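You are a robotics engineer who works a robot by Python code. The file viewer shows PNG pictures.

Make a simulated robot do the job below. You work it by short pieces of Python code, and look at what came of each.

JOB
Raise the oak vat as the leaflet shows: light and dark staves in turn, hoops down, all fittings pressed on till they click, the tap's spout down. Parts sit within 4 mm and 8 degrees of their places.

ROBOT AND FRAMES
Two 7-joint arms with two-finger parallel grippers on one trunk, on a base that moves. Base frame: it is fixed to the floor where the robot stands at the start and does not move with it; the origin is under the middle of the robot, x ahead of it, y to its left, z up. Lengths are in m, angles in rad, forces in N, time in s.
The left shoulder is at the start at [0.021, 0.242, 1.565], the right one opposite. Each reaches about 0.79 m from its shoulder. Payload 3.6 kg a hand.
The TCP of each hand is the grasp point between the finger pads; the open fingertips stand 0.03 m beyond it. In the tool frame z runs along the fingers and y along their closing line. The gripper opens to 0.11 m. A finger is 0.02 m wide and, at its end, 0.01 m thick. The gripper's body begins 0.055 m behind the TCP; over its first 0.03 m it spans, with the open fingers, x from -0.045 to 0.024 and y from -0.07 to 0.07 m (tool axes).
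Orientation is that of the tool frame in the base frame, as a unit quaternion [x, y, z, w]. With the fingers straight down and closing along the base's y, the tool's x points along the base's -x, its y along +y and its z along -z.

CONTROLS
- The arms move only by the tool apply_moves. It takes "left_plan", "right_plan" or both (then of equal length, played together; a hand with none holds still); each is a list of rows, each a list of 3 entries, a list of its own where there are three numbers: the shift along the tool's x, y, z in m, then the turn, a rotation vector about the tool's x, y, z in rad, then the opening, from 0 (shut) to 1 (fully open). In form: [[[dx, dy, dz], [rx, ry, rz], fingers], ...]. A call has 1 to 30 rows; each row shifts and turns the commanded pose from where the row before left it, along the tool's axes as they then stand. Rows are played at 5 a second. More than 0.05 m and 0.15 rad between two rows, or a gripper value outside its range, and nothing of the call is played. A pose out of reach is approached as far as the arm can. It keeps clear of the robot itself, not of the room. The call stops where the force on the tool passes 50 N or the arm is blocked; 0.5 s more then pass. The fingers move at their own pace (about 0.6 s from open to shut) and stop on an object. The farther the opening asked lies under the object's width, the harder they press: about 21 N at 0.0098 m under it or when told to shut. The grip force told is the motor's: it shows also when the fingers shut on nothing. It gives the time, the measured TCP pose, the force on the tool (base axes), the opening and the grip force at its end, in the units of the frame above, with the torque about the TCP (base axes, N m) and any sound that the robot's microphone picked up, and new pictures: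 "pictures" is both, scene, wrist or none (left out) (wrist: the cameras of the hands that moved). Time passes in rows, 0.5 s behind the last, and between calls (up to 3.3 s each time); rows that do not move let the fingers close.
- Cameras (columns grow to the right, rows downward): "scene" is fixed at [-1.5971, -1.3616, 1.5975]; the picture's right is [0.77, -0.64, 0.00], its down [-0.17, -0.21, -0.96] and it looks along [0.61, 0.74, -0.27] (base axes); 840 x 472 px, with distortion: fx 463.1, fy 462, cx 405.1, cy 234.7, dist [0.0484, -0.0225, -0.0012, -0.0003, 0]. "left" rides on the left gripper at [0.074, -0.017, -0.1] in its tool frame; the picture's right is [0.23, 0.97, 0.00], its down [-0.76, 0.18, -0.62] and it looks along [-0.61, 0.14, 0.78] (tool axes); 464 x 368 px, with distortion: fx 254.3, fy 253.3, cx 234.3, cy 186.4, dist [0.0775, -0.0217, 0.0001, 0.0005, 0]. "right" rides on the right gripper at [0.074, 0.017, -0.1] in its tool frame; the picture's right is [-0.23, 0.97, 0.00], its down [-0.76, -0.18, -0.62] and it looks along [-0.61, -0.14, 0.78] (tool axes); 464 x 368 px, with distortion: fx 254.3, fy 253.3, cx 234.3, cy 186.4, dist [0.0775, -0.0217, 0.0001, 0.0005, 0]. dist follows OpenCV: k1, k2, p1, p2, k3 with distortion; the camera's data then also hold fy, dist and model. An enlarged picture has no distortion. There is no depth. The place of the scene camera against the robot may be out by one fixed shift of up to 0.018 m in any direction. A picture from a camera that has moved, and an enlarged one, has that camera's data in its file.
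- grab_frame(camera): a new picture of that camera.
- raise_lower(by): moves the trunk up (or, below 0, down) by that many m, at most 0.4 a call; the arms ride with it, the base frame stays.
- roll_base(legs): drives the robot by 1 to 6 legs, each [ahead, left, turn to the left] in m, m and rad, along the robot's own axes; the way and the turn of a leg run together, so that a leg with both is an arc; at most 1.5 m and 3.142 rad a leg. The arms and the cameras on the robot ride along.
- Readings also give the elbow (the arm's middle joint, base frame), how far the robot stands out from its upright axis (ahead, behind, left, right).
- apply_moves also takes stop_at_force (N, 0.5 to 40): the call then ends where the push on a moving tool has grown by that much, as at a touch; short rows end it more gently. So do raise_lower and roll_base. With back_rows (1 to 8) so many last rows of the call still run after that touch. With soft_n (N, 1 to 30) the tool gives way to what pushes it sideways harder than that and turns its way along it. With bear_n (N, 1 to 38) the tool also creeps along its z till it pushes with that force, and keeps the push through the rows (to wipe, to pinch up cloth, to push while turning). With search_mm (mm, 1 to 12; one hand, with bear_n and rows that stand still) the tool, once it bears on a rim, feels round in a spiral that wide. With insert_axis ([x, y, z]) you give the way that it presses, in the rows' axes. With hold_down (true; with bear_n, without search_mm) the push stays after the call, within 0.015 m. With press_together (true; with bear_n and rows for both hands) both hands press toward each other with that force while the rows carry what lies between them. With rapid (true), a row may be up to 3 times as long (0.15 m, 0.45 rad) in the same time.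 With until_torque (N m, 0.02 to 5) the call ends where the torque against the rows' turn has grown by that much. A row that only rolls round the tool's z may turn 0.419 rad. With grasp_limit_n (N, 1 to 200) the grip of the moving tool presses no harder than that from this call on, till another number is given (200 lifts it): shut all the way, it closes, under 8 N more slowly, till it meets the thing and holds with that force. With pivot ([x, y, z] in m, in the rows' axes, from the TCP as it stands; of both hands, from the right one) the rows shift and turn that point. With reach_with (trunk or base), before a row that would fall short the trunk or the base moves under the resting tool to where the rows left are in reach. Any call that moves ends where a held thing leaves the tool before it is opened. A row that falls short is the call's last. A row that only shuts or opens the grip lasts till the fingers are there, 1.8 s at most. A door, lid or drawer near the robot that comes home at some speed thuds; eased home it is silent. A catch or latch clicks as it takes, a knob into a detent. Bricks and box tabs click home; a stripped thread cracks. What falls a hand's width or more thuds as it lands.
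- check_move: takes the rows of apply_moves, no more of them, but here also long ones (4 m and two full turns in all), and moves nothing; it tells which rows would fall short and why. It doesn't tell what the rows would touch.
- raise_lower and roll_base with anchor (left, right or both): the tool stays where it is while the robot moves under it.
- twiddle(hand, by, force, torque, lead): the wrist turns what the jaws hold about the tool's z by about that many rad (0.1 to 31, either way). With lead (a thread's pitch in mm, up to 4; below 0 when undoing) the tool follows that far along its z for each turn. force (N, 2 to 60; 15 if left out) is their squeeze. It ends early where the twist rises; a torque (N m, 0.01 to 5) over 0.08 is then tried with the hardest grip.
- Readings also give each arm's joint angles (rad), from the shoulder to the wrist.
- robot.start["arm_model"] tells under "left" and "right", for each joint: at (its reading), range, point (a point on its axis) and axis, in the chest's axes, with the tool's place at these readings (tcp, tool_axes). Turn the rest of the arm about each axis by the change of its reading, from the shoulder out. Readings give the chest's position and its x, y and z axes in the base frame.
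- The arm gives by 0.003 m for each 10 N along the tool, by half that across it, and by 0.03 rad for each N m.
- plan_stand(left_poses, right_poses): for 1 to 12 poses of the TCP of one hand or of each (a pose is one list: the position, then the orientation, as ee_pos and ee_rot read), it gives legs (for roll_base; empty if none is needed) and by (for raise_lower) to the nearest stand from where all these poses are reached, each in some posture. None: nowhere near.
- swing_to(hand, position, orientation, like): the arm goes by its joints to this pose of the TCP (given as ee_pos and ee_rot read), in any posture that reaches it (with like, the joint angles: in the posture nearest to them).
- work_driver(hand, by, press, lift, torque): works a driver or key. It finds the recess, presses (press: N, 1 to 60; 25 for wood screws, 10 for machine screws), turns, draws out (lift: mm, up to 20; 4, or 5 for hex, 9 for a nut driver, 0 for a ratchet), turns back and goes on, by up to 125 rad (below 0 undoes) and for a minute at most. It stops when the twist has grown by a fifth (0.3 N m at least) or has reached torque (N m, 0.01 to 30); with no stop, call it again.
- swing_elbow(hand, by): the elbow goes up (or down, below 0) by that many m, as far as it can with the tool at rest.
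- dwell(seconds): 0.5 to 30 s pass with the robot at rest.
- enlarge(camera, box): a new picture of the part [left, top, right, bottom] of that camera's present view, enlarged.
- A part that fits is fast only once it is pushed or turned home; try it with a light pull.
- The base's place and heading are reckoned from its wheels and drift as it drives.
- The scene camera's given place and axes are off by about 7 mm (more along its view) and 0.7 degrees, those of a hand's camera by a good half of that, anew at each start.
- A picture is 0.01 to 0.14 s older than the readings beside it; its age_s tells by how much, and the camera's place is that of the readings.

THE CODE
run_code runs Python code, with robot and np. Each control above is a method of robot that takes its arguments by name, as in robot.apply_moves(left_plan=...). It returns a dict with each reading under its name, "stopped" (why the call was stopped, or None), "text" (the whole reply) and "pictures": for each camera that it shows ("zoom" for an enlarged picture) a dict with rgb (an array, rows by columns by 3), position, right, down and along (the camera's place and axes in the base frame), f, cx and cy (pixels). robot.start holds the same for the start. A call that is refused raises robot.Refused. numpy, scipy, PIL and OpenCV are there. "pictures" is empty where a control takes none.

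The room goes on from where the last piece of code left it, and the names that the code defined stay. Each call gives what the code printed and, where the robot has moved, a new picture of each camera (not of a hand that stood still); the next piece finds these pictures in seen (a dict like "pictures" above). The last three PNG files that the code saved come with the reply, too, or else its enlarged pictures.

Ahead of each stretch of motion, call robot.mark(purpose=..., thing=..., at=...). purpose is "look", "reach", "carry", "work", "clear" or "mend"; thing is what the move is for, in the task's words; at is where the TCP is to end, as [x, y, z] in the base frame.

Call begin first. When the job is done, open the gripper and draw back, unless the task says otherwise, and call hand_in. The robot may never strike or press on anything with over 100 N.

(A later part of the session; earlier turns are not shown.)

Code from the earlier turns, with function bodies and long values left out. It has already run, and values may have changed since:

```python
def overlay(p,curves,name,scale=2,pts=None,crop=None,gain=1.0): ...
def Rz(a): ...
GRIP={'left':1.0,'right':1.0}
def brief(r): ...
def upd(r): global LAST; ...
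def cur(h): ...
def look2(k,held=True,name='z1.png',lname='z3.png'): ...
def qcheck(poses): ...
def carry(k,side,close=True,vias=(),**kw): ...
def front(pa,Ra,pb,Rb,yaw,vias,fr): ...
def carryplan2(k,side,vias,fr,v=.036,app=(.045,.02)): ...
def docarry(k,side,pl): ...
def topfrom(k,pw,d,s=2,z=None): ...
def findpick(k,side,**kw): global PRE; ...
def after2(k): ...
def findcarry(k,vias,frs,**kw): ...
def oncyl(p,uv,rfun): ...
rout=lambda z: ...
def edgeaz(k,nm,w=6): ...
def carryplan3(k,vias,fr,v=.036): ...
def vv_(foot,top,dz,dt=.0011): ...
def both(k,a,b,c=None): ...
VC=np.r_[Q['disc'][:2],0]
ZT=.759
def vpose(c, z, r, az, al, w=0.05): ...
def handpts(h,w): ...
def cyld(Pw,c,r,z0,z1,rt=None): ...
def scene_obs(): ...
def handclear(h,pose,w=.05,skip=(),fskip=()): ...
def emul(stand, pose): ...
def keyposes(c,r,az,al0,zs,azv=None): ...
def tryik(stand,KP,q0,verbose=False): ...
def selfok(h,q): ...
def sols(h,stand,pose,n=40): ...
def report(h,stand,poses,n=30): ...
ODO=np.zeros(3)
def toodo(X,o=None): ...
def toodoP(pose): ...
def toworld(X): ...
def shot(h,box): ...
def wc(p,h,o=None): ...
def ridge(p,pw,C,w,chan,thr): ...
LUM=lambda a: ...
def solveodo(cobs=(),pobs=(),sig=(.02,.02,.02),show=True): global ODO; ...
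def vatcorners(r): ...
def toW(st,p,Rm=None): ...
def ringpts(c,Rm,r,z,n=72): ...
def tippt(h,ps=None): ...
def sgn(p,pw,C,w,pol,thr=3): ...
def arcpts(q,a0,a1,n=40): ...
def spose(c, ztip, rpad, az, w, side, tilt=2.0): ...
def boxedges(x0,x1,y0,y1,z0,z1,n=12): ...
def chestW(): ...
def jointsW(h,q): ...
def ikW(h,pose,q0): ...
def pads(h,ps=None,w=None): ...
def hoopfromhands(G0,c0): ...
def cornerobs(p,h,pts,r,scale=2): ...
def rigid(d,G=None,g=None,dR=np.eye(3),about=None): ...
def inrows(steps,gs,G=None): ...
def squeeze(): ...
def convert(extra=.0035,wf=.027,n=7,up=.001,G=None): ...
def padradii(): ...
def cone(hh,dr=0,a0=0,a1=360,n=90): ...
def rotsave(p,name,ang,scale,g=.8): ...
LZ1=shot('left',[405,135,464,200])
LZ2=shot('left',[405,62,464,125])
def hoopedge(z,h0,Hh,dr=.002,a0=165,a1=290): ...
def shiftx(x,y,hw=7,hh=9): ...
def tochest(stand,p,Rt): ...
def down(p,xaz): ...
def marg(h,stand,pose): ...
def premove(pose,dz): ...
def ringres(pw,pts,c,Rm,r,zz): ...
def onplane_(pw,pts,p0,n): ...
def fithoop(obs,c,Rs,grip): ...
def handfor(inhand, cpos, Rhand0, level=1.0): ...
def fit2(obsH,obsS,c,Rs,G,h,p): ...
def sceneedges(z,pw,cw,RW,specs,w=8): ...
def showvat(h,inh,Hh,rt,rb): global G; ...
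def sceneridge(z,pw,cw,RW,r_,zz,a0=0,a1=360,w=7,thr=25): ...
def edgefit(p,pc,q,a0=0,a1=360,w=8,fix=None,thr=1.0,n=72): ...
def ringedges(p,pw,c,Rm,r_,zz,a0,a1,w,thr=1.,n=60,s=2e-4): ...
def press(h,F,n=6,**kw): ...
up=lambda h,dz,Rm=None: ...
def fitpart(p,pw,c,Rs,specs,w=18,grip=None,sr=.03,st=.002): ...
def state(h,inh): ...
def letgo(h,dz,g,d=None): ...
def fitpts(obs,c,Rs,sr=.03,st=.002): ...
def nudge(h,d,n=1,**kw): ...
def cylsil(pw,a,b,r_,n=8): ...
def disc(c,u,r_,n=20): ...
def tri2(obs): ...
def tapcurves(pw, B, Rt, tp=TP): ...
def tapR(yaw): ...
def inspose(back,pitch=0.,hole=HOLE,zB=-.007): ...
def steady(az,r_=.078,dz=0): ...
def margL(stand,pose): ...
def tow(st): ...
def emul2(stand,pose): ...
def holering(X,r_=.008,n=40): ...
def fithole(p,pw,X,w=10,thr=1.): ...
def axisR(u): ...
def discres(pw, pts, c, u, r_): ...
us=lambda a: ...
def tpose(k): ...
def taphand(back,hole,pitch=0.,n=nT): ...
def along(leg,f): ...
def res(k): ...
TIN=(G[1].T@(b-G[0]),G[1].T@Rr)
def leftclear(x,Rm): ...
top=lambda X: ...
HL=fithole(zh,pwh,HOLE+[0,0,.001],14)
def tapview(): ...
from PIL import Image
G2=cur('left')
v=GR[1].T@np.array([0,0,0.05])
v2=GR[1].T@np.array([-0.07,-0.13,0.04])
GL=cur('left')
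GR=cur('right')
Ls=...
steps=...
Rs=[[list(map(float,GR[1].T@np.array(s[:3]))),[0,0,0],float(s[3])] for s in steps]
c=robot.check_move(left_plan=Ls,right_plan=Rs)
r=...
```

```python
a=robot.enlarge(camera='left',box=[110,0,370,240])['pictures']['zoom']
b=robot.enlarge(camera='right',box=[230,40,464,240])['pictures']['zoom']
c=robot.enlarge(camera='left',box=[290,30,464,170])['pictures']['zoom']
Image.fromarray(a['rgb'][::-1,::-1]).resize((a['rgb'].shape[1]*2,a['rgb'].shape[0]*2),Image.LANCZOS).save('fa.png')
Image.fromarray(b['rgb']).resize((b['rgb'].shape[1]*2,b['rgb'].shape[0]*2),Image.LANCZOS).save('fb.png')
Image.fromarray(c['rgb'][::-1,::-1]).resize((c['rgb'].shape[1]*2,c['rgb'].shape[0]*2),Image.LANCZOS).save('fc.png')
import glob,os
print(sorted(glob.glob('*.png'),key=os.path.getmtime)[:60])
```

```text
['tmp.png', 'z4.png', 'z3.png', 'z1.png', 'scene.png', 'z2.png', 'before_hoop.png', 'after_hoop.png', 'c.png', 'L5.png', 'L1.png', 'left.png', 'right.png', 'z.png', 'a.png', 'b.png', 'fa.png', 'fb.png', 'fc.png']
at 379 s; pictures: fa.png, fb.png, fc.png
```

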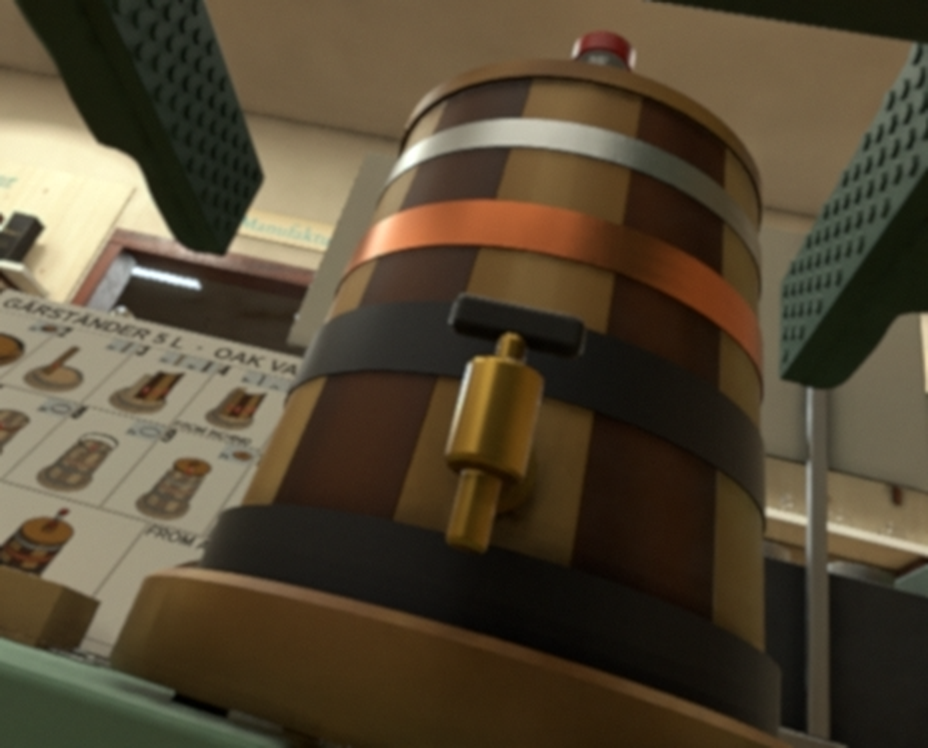

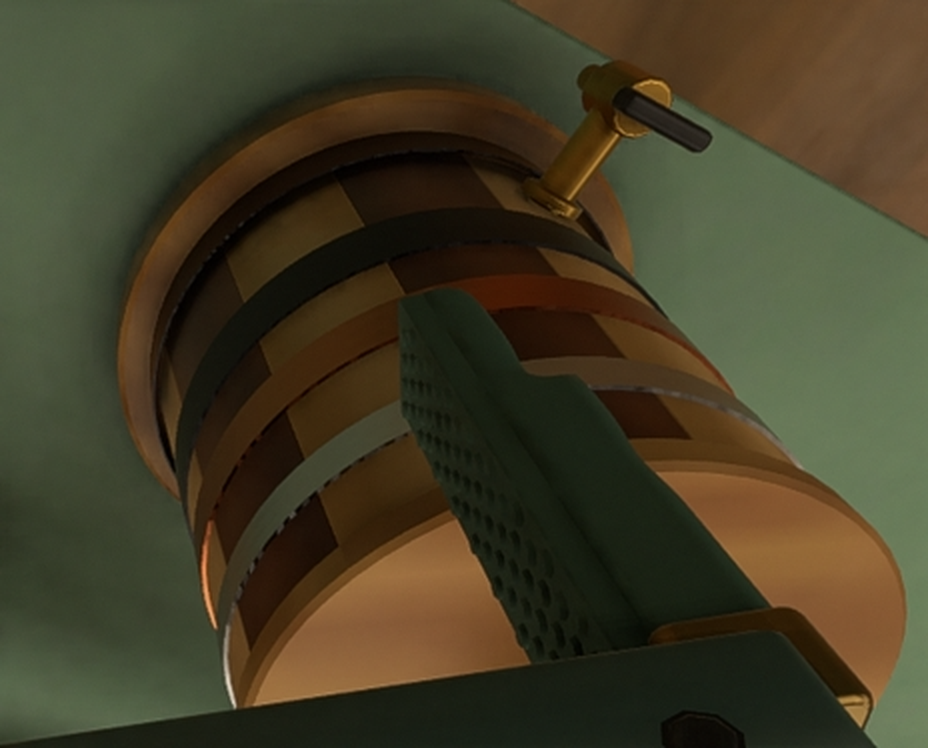

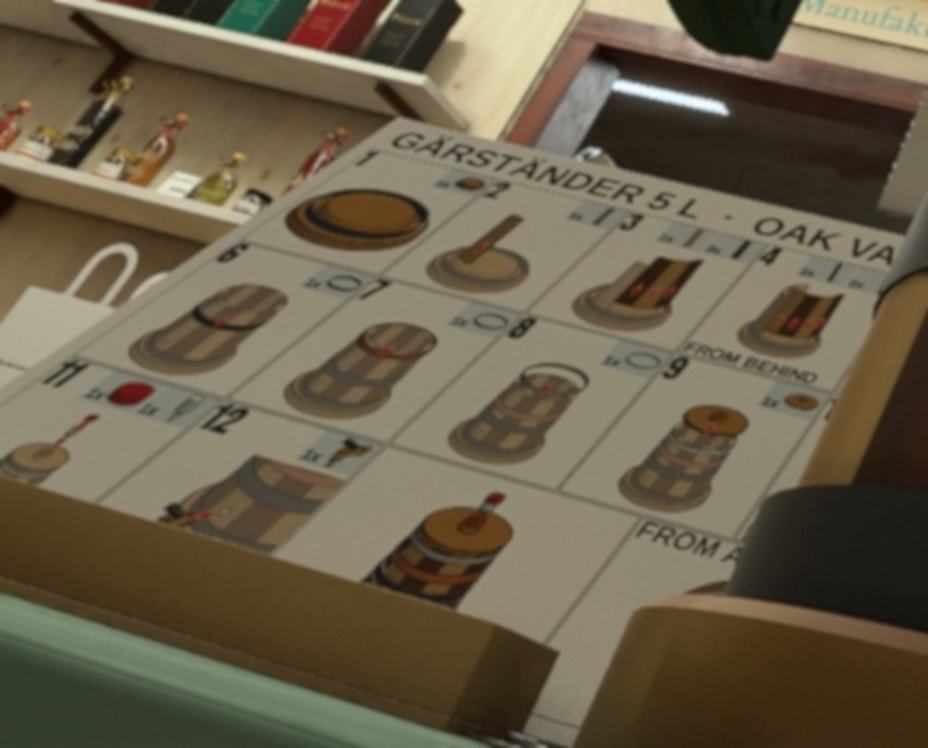

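View /tmp

```text
4.0K	/tmp
```

```python
for nm in ('LZ1','LZ2','v2l_leaf','v1s_leaf'):
    o_=globals()[nm]
    print(nm,type(o_), (o_['rgb'].shape if isinstance(o_,dict) else np.shape(o_)))
def sv(p,name,s=2,rot=0):
    im=Image.fromarray(np.asarray(p['rgb'])).rotate(rot,expand=True); im.resize((im.width*s,im.height*s),Image.LANCZOS).save(name)
sv(LZ1,'fa.png'); sv(LZ2,'fb.png'); Image.open('L5.png').save('fc.png')
```

```text
LZ1 <class 'dict'> (374, 464, 3)
LZ2 <class 'dict'> (374, 464, 3)
v2l_leaf <class 'dict'> (374, 464, 3)
v1s_leaf <class 'dict'> (475, 840, 3)
at 379 s; pictures: fa.png, fb.png, fc.png
```

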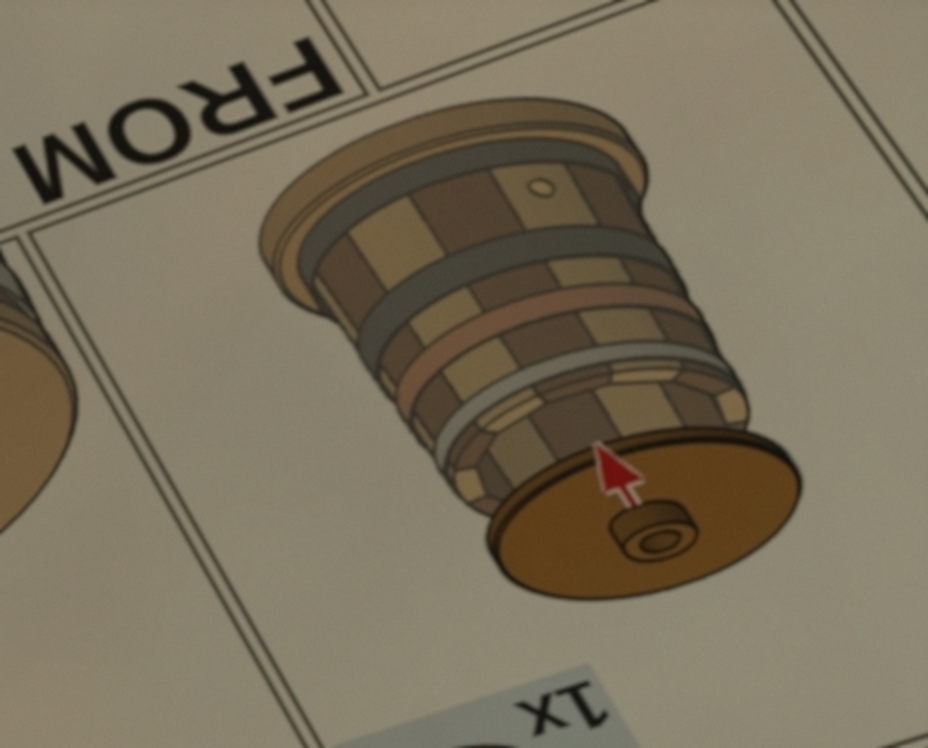

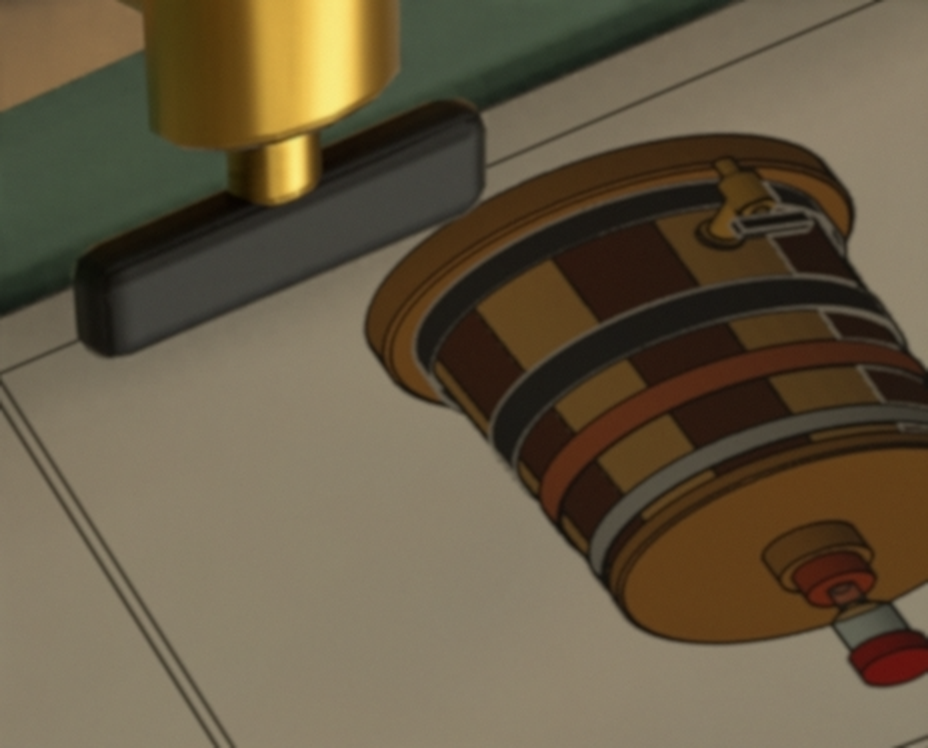

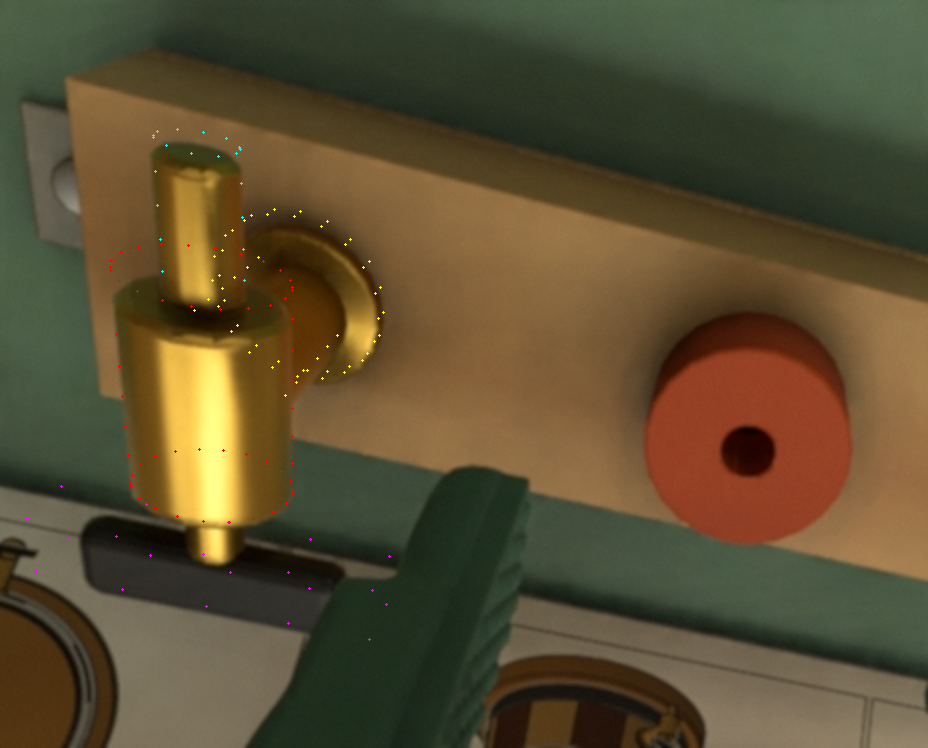

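```python
Rr=G2[1]@TIN[1]; sp=Rz(ODO[2])@Rr[:,1]; ax=Rz(ODO[2])@Rr[:,0]
print('spout dir',sp.round(3),'off vertical deg',np.degrees(np.arccos(abs(sp[2]))).round(1),'axis',ax.round(3))
zr=shot('right',[230,40,464,240]); pw=wc(zr,'right')
ring=lambda z,r_,a0=0,a1=360,n=70: arcpts([VC[0],VC[1],z,r_],a0,a1,n)
curves=[cone(.100,.002,150,330,50),cone(.148,.002,150,330,50),cone(.193,.002,150,330,50),ring(1.025,.096),ring(ZT+.022,.1245,150,330)]
overlay(pw,curves,'fa.png',scale=2,gain=1.5)
zl=shot('left',[110,0,370,240]); pwl=wc(zl,'left')
curves=[cone(.072,.002,110,260,40),cone(.1265,.002,110,260,40),cone(.178,.002,110,260,40),ring(1.0134,.096,110,260,40),ring(1.126,.018,100,270,14),np.array([HL])]
im=overlay(pwl,curves,'fb.png',scale=2,gain=1.3); im.rotate(180).save('fb.png')
z=robot.enlarge(camera='left',box=[160,185,240,245])['pictures']['zoom']; sv(z,'fc.png',2,180)
```

```text
spout dir [-0.039 -0.002 -0.999] off vertical deg 2.2 axis [ 0.996  0.076 -0.039]
at 379 s; pictures: fa.png, fb.png, fc.png
```

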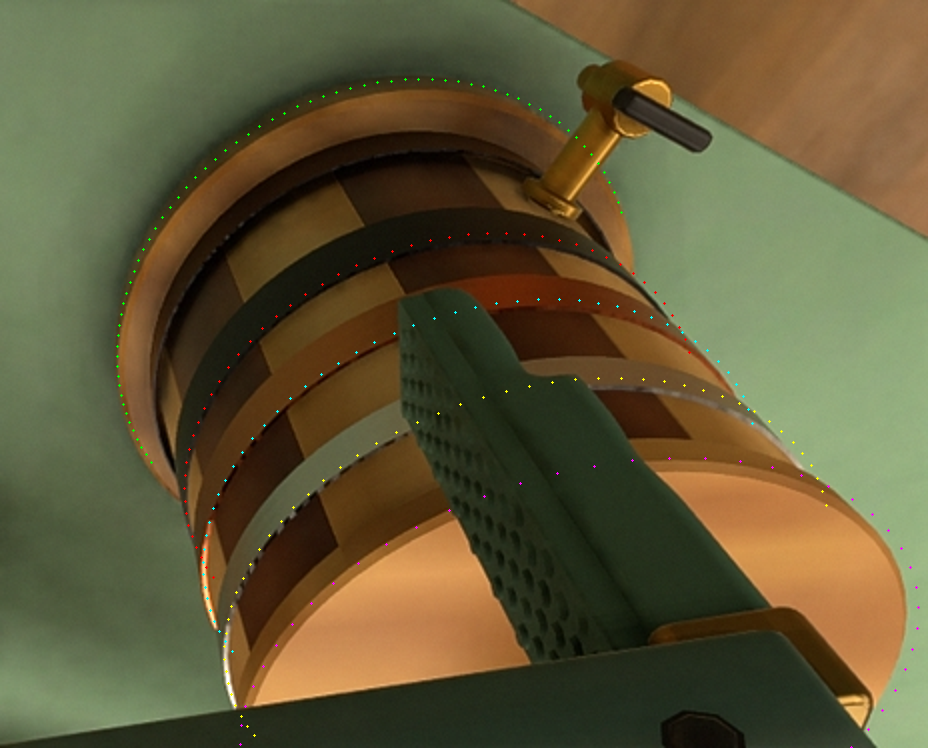

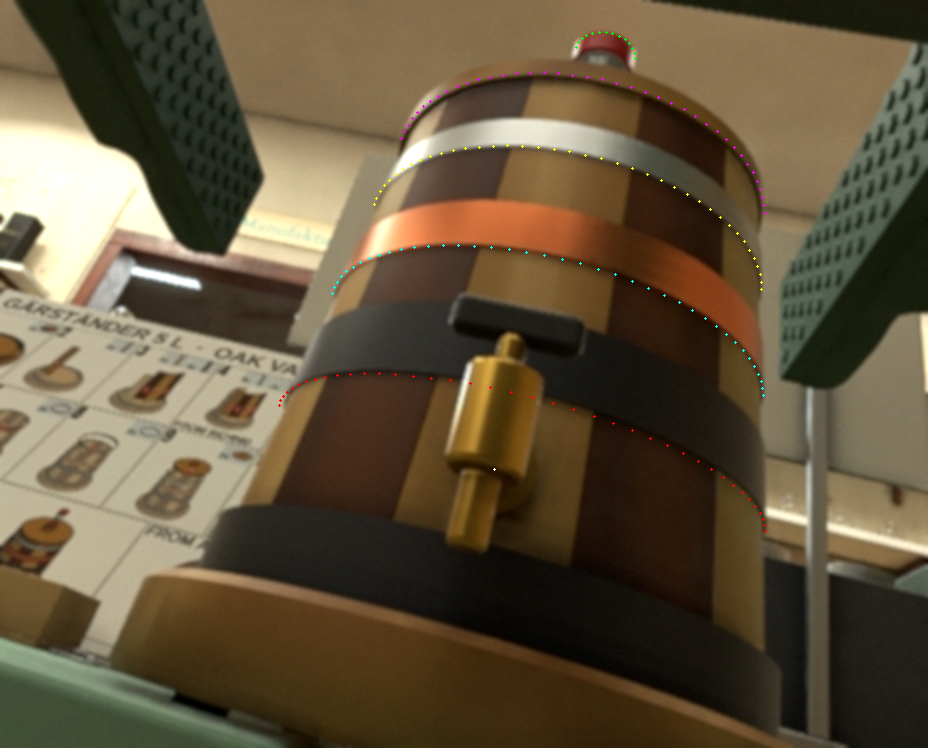

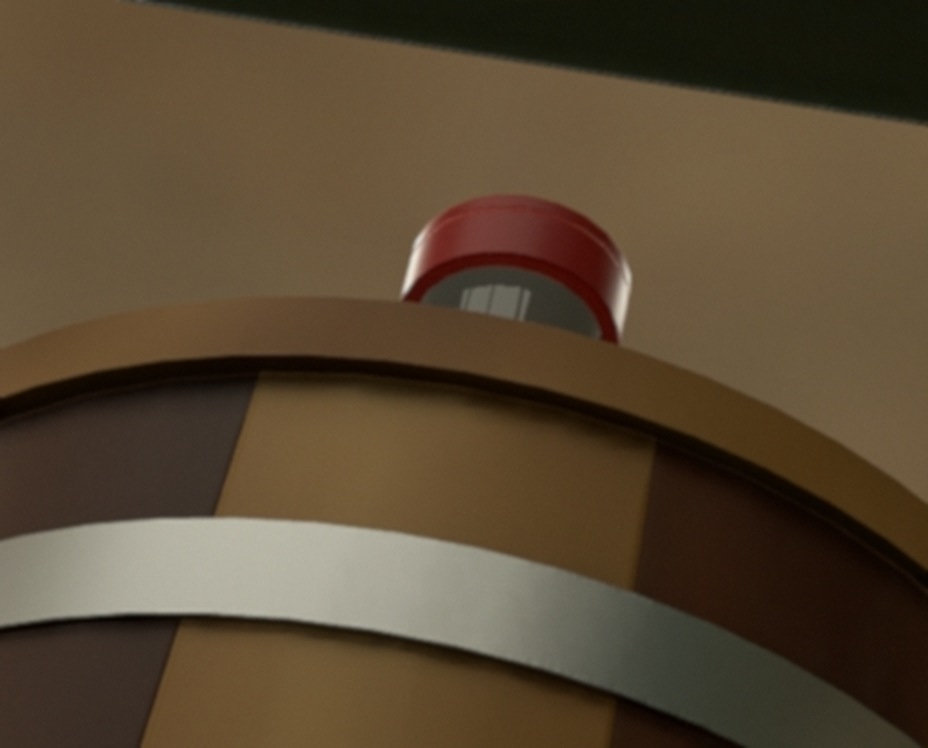

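Request:
hand_in()

```text
Handed in.
```

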